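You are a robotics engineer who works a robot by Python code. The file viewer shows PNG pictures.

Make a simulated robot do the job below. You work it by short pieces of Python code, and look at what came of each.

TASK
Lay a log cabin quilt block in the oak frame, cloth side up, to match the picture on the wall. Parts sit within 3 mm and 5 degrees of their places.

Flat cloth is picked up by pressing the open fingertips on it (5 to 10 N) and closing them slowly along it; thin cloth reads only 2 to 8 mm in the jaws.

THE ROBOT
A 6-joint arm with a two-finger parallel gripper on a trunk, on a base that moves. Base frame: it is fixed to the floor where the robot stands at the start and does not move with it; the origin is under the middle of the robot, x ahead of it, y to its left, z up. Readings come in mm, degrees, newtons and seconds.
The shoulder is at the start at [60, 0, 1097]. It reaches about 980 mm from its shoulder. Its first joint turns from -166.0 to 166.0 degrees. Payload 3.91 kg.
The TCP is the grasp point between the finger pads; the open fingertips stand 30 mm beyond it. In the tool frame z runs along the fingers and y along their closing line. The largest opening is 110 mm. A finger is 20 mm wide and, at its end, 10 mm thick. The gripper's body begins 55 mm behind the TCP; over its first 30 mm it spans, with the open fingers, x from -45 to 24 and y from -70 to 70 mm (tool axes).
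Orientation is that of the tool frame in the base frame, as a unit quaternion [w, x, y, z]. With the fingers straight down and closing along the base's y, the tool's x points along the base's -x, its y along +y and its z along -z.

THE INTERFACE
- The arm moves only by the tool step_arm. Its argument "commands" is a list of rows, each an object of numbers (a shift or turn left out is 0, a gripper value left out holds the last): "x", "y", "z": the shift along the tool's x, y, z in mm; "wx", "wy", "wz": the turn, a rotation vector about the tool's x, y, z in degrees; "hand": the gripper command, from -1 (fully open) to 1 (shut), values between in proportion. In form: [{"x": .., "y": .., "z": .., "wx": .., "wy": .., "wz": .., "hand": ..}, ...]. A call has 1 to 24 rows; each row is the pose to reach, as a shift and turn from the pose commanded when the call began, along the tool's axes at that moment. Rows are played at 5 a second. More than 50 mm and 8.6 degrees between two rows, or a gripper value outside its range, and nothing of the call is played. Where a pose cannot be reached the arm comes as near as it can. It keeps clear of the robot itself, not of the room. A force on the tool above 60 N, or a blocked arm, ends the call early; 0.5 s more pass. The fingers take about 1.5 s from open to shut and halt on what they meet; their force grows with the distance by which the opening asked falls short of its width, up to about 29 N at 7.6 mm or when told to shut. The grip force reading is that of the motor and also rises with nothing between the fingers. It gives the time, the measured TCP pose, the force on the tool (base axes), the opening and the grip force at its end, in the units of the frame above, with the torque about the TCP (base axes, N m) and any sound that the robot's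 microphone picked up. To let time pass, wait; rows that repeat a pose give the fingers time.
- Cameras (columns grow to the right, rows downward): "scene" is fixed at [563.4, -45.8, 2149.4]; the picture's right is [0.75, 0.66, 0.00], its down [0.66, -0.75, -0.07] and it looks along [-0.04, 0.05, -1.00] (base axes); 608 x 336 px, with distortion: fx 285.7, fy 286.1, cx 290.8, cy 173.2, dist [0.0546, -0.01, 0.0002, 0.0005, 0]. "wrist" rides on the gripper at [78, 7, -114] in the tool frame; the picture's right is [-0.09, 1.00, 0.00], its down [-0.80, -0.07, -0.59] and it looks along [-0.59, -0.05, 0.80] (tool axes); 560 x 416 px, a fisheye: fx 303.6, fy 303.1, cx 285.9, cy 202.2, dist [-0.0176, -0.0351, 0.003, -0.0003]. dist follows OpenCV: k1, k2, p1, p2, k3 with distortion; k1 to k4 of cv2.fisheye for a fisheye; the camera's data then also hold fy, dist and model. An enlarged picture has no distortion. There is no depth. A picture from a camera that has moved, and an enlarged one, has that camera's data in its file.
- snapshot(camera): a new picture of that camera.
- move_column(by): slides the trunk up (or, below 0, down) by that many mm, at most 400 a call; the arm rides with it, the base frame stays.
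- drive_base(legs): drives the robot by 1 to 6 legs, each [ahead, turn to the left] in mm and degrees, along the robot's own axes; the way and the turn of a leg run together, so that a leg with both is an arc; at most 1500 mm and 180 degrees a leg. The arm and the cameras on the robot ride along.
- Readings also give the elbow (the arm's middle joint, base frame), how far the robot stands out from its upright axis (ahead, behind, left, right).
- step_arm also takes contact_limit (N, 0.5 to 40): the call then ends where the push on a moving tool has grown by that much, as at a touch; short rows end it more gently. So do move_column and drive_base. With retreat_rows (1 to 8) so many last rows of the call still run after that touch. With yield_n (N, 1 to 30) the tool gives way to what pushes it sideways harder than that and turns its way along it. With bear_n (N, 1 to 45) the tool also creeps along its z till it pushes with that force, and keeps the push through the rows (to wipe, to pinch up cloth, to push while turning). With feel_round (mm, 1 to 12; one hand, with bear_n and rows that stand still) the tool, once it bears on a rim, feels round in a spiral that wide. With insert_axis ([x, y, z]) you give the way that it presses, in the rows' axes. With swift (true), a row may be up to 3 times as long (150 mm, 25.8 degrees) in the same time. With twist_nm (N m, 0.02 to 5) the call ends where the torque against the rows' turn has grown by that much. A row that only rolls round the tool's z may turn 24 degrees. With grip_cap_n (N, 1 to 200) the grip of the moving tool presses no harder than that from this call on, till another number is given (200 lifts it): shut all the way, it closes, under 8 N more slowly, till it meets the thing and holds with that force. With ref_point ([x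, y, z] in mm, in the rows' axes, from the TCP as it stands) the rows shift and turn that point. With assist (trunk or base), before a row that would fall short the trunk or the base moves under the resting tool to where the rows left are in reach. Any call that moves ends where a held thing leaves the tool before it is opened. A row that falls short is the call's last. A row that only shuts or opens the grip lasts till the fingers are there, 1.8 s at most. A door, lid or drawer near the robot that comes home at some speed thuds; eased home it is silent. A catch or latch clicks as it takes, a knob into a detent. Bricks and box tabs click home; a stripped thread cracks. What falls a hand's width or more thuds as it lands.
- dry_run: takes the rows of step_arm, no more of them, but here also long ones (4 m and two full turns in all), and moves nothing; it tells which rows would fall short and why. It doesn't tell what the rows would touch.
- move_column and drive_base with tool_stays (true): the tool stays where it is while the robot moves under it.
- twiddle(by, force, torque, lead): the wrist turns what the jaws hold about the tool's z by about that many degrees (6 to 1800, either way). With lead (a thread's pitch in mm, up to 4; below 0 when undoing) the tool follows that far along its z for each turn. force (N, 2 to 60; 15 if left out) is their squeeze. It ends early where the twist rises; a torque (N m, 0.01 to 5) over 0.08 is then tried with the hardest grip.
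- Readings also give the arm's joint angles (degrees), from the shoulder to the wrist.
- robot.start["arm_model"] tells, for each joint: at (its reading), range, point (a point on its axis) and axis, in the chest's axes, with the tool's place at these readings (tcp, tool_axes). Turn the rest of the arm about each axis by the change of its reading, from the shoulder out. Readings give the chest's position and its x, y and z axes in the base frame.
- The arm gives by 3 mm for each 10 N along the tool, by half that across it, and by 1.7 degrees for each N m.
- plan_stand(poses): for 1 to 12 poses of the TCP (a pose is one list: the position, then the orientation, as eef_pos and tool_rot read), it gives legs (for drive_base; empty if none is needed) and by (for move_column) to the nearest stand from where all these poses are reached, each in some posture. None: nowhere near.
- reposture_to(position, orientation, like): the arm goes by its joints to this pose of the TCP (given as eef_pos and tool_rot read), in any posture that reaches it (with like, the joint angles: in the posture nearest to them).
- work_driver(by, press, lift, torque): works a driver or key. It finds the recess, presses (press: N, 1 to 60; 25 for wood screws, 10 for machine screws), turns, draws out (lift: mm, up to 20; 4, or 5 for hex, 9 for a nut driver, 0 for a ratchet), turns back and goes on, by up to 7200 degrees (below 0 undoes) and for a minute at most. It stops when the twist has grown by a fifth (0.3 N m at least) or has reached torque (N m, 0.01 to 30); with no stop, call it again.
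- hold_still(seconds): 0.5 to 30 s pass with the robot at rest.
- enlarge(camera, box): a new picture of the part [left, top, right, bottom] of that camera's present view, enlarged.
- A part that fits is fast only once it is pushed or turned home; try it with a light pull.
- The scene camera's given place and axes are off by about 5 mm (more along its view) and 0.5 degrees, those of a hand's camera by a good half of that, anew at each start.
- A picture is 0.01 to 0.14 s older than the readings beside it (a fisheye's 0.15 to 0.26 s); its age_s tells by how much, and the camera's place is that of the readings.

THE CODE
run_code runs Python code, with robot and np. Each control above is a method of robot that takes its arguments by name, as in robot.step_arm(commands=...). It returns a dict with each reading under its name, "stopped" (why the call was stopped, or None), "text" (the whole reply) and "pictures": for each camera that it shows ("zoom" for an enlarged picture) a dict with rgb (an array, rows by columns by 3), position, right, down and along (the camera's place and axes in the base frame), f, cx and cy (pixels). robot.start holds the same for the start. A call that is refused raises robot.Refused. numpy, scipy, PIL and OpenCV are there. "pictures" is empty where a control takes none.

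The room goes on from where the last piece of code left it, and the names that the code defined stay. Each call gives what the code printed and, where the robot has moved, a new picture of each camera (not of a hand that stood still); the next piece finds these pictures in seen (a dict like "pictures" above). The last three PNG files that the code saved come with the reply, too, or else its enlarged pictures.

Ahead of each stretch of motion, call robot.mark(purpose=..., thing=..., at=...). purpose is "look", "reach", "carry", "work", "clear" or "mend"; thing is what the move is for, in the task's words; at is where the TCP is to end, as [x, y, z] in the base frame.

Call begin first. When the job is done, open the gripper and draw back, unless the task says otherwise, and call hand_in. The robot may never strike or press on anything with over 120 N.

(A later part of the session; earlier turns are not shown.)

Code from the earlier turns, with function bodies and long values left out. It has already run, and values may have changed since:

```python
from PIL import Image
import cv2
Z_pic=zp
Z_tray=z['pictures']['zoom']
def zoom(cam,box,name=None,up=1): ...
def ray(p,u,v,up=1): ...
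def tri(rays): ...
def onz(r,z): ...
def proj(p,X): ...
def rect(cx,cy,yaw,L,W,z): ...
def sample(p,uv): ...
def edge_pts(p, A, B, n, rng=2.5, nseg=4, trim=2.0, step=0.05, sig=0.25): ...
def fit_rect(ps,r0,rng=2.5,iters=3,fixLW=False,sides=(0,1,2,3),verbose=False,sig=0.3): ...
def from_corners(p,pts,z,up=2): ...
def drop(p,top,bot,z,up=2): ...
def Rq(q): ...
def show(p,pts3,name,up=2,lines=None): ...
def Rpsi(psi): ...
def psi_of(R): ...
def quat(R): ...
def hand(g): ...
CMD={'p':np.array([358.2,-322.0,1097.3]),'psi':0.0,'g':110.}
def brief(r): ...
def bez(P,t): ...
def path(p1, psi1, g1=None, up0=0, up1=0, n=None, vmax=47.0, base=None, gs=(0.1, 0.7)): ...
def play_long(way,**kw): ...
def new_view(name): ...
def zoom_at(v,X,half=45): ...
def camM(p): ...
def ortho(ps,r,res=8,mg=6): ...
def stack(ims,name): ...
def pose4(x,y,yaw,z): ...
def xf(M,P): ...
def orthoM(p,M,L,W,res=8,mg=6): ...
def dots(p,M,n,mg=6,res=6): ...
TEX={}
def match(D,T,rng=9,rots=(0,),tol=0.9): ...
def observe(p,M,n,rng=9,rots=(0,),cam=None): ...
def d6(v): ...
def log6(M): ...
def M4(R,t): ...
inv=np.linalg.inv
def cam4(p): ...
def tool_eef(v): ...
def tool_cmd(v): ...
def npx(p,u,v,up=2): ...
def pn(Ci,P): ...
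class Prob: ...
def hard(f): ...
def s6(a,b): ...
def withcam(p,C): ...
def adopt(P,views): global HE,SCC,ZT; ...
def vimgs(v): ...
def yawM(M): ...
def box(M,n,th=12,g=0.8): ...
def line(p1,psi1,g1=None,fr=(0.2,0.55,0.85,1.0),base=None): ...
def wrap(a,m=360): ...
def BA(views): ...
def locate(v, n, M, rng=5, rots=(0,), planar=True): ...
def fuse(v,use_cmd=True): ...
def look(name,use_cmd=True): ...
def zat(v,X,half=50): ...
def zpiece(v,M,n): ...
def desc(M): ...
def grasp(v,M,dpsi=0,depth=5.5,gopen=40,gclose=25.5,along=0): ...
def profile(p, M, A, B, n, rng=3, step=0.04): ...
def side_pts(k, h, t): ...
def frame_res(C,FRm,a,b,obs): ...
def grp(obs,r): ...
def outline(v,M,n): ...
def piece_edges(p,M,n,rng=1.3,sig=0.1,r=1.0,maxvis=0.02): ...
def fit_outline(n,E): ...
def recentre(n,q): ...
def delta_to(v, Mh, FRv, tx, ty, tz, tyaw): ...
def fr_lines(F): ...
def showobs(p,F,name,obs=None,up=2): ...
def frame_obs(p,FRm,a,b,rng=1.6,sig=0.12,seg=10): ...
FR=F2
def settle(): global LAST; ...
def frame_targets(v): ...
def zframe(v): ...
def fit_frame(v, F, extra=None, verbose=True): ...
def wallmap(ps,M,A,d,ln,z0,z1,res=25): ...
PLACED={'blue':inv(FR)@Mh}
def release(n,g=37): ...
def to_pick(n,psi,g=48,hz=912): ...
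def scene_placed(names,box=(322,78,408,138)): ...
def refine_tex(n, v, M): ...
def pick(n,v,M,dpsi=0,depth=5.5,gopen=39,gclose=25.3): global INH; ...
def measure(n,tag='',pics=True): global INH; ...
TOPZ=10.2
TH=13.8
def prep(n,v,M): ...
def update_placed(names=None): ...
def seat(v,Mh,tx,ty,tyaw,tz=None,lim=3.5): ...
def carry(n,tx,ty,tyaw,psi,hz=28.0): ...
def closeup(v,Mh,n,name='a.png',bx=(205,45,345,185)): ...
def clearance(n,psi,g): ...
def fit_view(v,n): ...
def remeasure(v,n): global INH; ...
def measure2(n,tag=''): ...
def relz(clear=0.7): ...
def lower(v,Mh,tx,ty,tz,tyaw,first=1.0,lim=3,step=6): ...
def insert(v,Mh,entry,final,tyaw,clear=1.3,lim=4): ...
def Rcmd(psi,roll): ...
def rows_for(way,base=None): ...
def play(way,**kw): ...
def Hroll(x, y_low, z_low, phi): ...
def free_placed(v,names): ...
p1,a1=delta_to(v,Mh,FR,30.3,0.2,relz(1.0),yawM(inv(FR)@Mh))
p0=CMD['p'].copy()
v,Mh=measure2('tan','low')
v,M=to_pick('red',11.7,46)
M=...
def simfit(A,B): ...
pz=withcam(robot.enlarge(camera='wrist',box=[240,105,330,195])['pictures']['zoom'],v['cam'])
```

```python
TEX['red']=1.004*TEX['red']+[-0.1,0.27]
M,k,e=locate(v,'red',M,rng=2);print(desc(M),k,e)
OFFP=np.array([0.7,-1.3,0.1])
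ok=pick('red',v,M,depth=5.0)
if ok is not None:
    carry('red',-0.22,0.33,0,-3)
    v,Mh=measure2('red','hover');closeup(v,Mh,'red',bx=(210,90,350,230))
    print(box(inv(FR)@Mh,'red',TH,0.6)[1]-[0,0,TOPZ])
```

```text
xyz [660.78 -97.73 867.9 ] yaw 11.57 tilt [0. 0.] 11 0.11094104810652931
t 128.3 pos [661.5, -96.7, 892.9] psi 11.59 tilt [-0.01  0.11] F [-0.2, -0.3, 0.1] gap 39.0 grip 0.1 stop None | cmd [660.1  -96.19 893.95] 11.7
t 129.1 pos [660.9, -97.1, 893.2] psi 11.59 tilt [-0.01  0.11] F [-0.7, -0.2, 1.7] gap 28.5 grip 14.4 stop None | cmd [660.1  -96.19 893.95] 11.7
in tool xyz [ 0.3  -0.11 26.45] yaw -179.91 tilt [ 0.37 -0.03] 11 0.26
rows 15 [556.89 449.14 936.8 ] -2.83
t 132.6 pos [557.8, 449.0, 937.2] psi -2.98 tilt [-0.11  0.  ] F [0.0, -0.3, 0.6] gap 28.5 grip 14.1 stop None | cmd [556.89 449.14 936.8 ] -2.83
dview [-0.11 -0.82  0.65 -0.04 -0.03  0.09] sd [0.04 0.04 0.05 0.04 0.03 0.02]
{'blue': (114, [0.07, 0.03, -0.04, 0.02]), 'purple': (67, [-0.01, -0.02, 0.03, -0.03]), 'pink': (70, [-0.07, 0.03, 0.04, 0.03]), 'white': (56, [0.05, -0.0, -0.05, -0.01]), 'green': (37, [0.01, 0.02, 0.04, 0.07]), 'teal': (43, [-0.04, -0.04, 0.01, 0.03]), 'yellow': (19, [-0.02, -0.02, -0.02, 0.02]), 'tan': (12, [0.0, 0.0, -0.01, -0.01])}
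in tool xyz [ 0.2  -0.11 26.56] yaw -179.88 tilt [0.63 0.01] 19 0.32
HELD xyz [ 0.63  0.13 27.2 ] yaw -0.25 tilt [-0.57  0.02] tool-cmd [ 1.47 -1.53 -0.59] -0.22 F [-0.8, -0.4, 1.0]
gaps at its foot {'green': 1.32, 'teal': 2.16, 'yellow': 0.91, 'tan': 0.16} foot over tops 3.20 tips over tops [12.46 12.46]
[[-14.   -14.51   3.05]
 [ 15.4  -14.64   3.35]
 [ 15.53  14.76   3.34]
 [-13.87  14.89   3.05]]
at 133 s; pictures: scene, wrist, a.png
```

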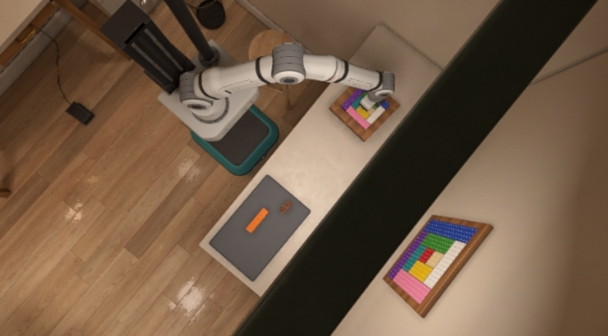

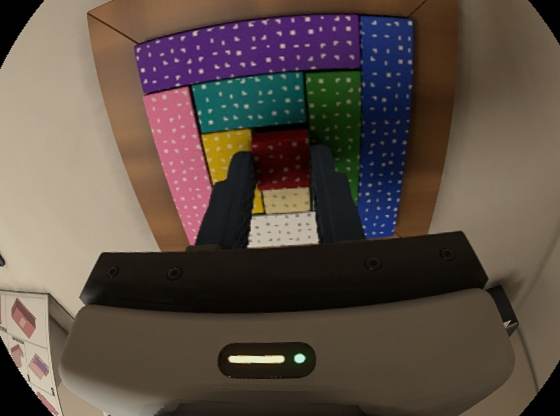

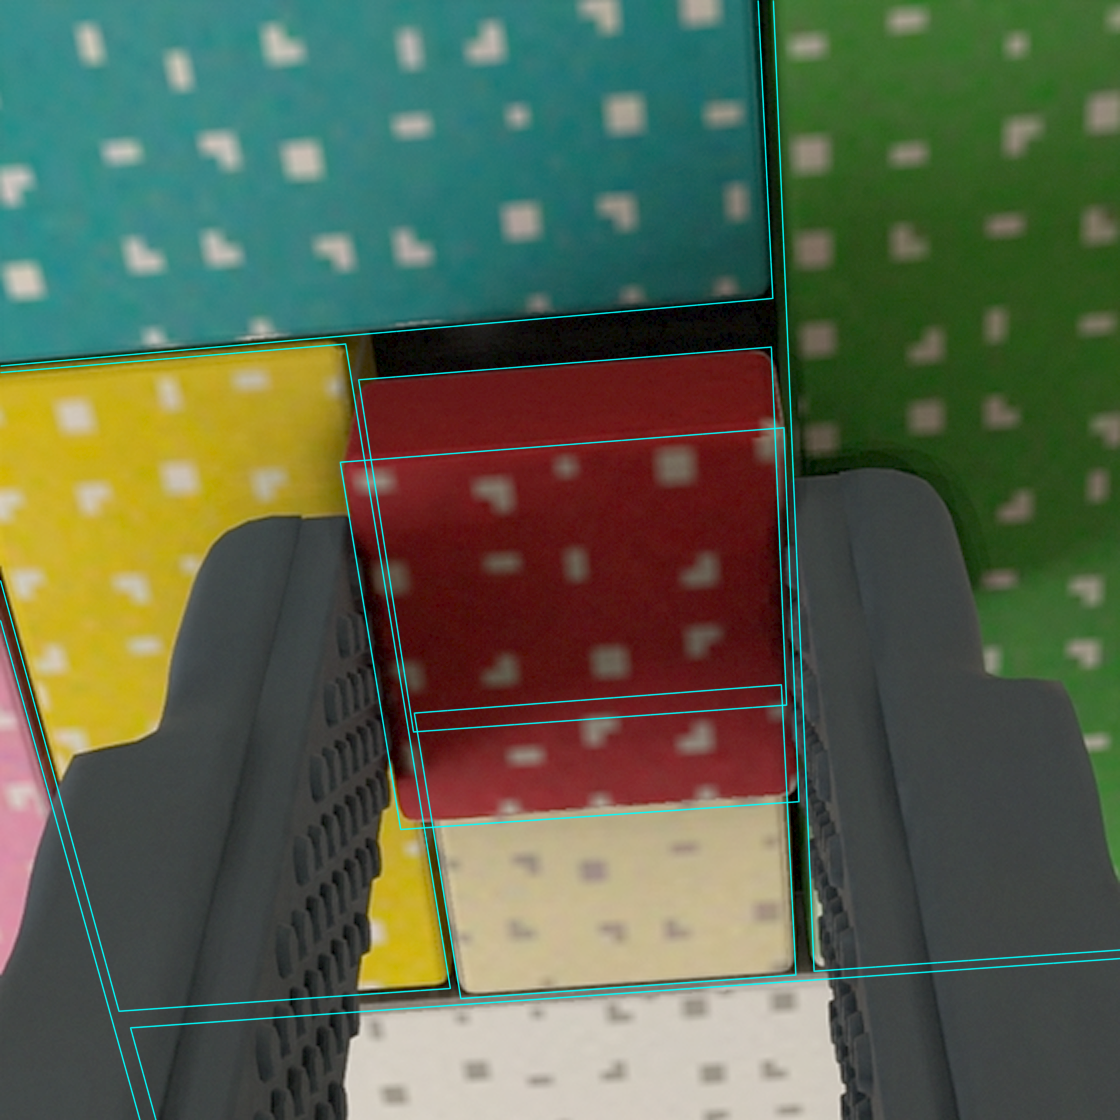

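```python
r=insert(v,Mh,(-0.3,-0.05),(-0.3,-0.05),-0.15,clear=1.2)
v,Mh=measure2('red','low');closeup(v,Mh,'red',bx=(210,90,350,230))
```

```text
delta [ -0.94  -0.13 -11.26] [ -0.94  -0.13 -11.26] 0.1
t 134.4 pos [557.7, 448.8, 925.6] psi -2.52 tilt [-0.22  0.23] F [0.1, -0.1, -0.4] gap 28.5 grip 14.0 stop None | cmd [555.95 449.01 925.54] -2.73
dview [-0.06 -0.58  0.89  0.06 -0.1  -0.01] sd [0.04 0.04 0.05 0.04 0.03 0.02]
{'blue': (96, [0.08, 0.04, -0.03, 0.01]), 'purple': (51, [-0.01, -0.03, 0.0, -0.01]), 'pink': (51, [-0.0, -0.0, -0.04, 0.01]), 'white': (33, [0.01, 0.0, -0.01, -0.06]), 'green': (29, [0.01, 0.03, 0.05, 0.09]), 'teal': (41, [-0.05, -0.03, 0.05, 0.02]), 'yellow': (8, [-0.02, -0.04, -0.03, -0.01]), 'tan': (25, [-0.01, 0.03, 0.02, -0.01])}
in tool xyz [ 0.29 -0.1  26.4 ] yaw -179.90 tilt [0.57 0.  ] 17 0.27
HELD xyz [-0.95  0.04 15.49] yaw 0.30 tilt [-0.51 -0.01] tool-cmd [ 0.92 -1.43 -1.19] 0.2 F [0.1, 0.0, 0.6]
gaps at its foot {'green': 1.42, 'teal': 0.67, 'yellow': 0.79, 'tan': 1.73} foot over tops -8.51 tips over tops [0.59 0.6 ]
at 135 s; pictures: scene, wrist, a.png
```

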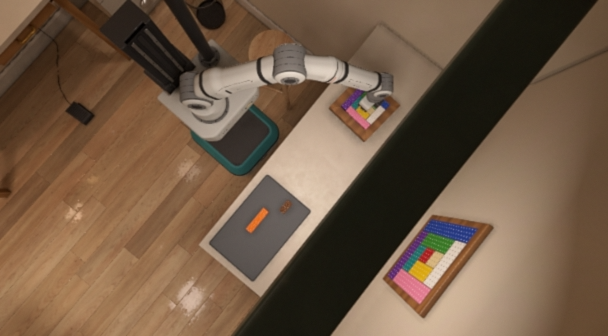

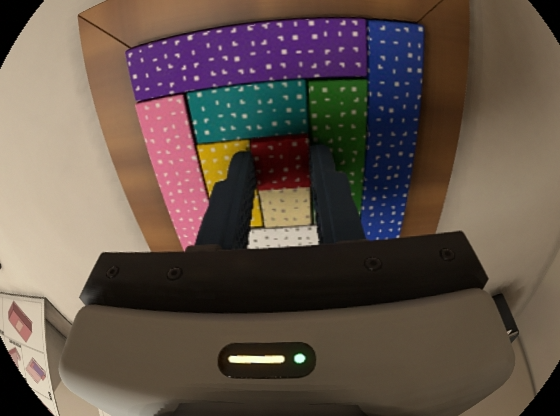

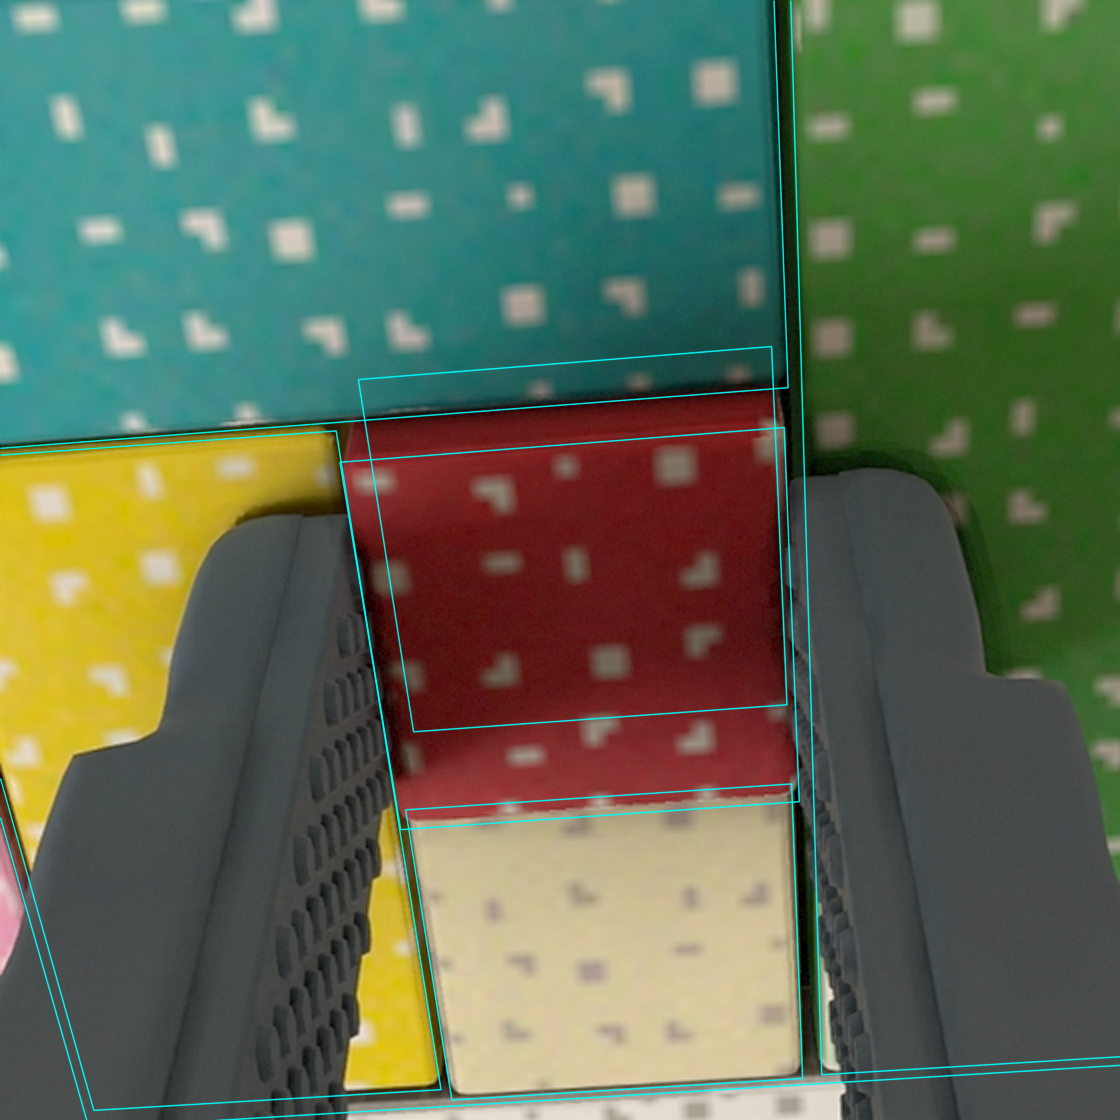

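```python
PLACED['red']=inv(FR)@Mh
release('red',35.5)
tg=np.array([480.,420.,1050.])
robot.mark(purpose='clear',thing='quilt block',at=[float(x) for x in tg])
play(path(tg,CMD['psi'],110,up0=55,up1=0,vmax=40,gs=(0.25,0.95)))
settle();v=look('final',False)
for a in(-50,0,50):
    for b in(-50,0,50): zat(v,xf(FR,[a,b,TOPZ])[0],48)
fit_view(v,None)
NOM={'blue':(0,60),'purple':(-60,-15),'pink':(15,-60),'white':(60,0),'green':(0,30),'teal':(-30,-15),'yellow':(15,-30),'tan':(30,0),'red':(0,0)}
for m in PLACED:
    Mx,k,e=locate(v,m,FR@PLACED[m],rng=3,planar=False)
    if Mx is None: print(m,'not seen');continue
    H=inv(FR)@Mx;print(m,'off',H[:2,3]-NOM[m],'z %.1f'%H[2,3],'yaw %.2f'%wrap(yawM(H),90),'tilt',np.degrees(H[:2,2]),k)
sp,ps=scene_placed(list(PLACED))
top=ortho(vimgs(v),[FR[0,3],FR[1,3],yawM(FR)-90,170,170,FR[2,3]+TOPZ],4,0)
# the wall picture, squared up as seen from the room
src=np.float32([[409,65],[251,274],[163,205],[286,41]]);dst=np.float32([[40,40],[640,40],[640,640],[40,640]])
wall=cv2.warpPerspective(np.ascontiguousarray(Z_pic['rgb']),cv2.getPerspectiveTransform(src,dst),(680,680))
Image.fromarray(np.hstack([wall,top[:680,:680]])).save('a.png')
Image.fromarray(ps[0]['rgb']).resize((1216,666),Image.LANCZOS).save('b.png')
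A1=robot.enlarge(camera='scene',box=[200,168,320,288])['pictures']['zoom']
Image.fromarray(np.hstack([Z_tray['rgb'],A1['rgb']])).save('c.png')
```

```text
t 135.4 pos [556.4, 447.8, 924.3] psi -2.52 tilt [-0.23  0.12] F [-1.2, 0.4, 0.2] gap 35.6 grip 0.0 stop None | cmd [555.95 449.01 925.54] -2.73
t 137.2 pos [480.4, 421.0, 1049.9] psi -2.52 tilt [0.35 0.22] F [0.7, -0.2, 0.5] gap 110.1 grip 0.1 stop None | cmd [ 480.  420. 1050.] -2.73
dview [-0.02 -0.07  0.61  0.11 -0.03  0.03] sd [0.08 0.15 0.12 0.05 0.03 0.02]
{'blue': (129, [0.03, -0.01, -0.04, 0.04]), 'purple': (93, [0.01, -0.01, 0.03, -0.02]), 'pink': (105, [-0.03, -0.01, -0.03, -0.0]), 'white': (128, [0.0, 0.02, 0.02, -0.04]), 'green': (157, [0.01, 0.01, 0.04, 0.03]), 'teal': (89, [-0.01, -0.01, 0.02, 0.03]), 'yellow': (101, [0.0, -0.0, -0.03, -0.01]), 'tan': (42, [-0.01, 0.02, 0.0, -0.0])}
blue off [0.05 0.55] z 9.9 yaw -0.05 tilt [-0.08  0.02] 129
purple off [-0.56  0.31] z 10.3 yaw -0.04 tilt [-0.09  0.05] 94
pink off [-0.21 -0.52] z 9.9 yaw -0.06 tilt [-0.1   0.13] 110
white off [0.46 0.35] z 10.2 yaw -0.01 tilt [-0.12 -0.01] 128
green off [0.08 0.9 ] z 10.3 yaw 0.01 tilt [-0.   -0.07] 156
teal off [-0.94  0.51] z 10.4 yaw 0.27 tilt [ 0.06 -0.05] 96
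yellow off [-0.74 -0.24] z 10.0 yaw -0.11 tilt [0.02 0.08] 113
tan off [ 0.12 -0.14] z 10.6 yaw 0.02 tilt [0.06 0.08] 42
red off [-1.1  0.2] z 10.7 yaw 1.16 tilt [0.23 0.03] 21
scene blue [-0.12 60.48 -0.06] 117 0.5
scene purple [-60.54 -14.68  89.99] 105 0.42
scene pink [ 14.66 -60.47 179.93] 116 0.74
scene white [ 60.47   0.34 -89.96] 88 0.6
scene green [ 0.1  30.9  -0.02] 77 0.58
scene teal [-30.85 -14.47  90.21] 52 0.44
scene yellow [ 14.16 -30.23  -0.09] 54 0.65
scene tan [ 30.38  -0.14 -90.  ] 24 0.67
scene red [-0.88  0.23  1.21] 20 0.46
at 138 s; pictures: scene, wrist, a.png, b.png, c.png
```

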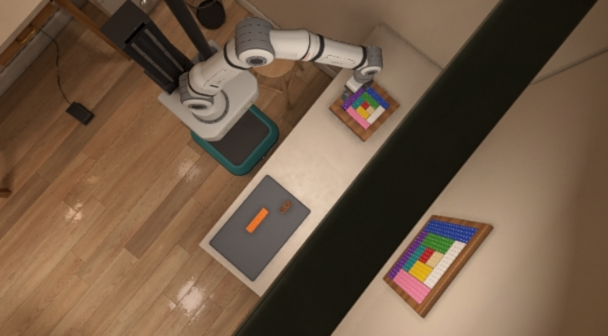

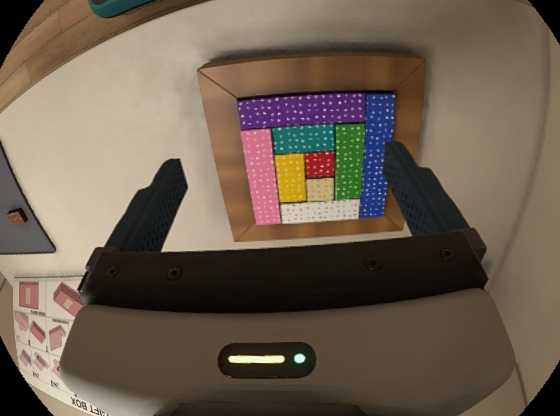

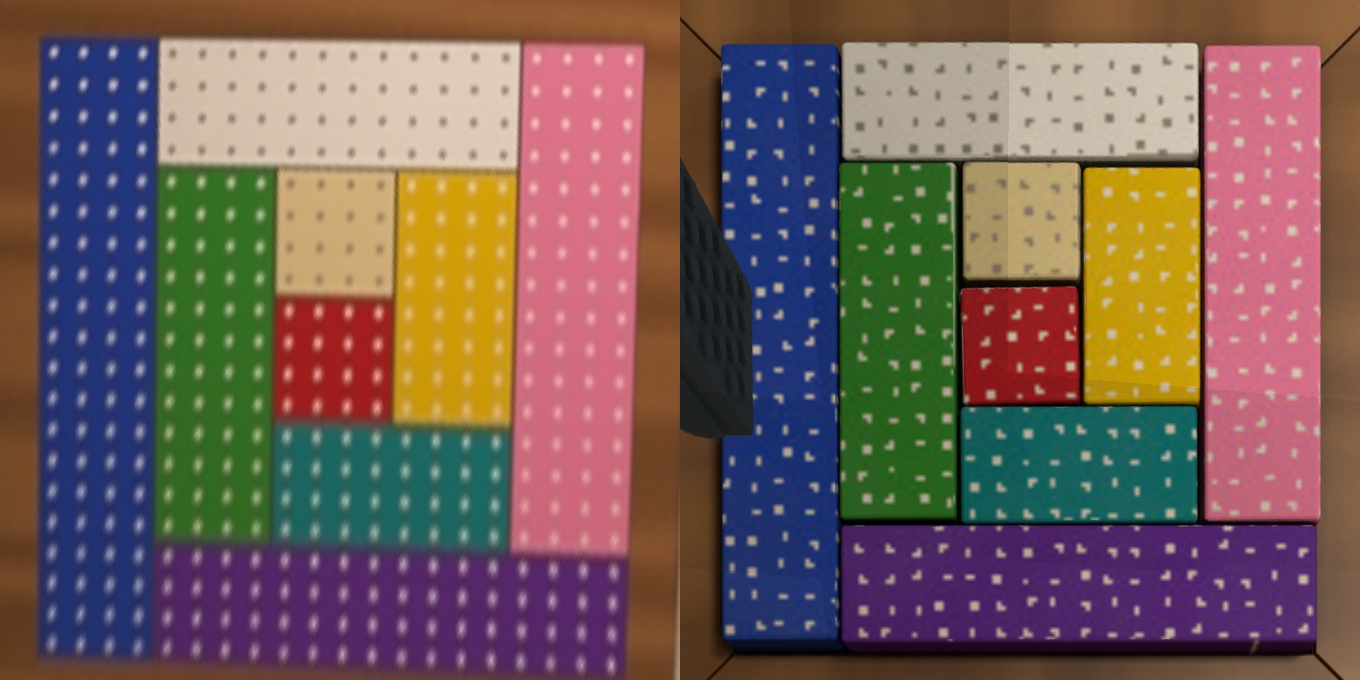

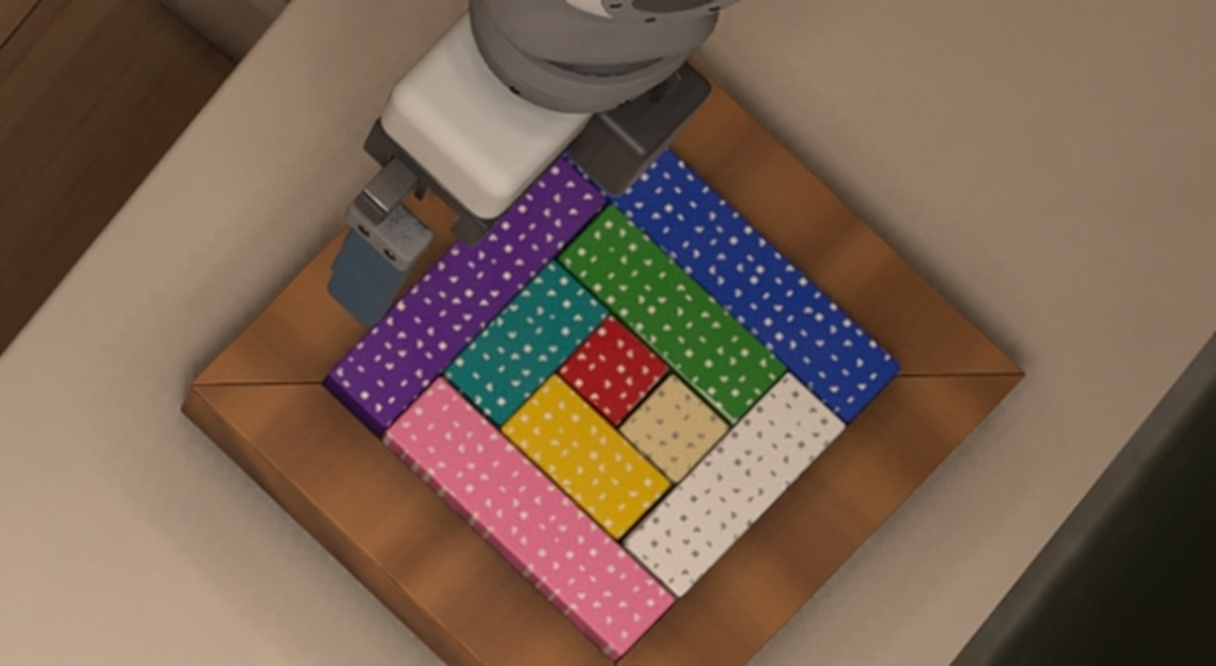

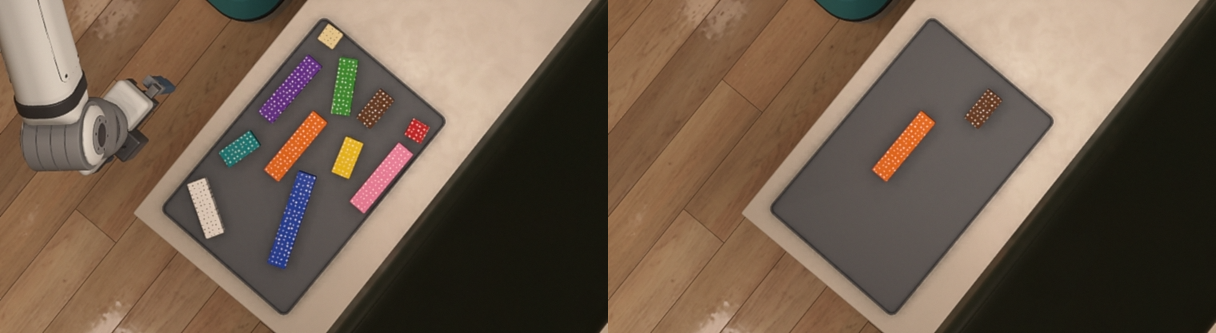

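Request:
hand_in()

```text
Handed in.
```

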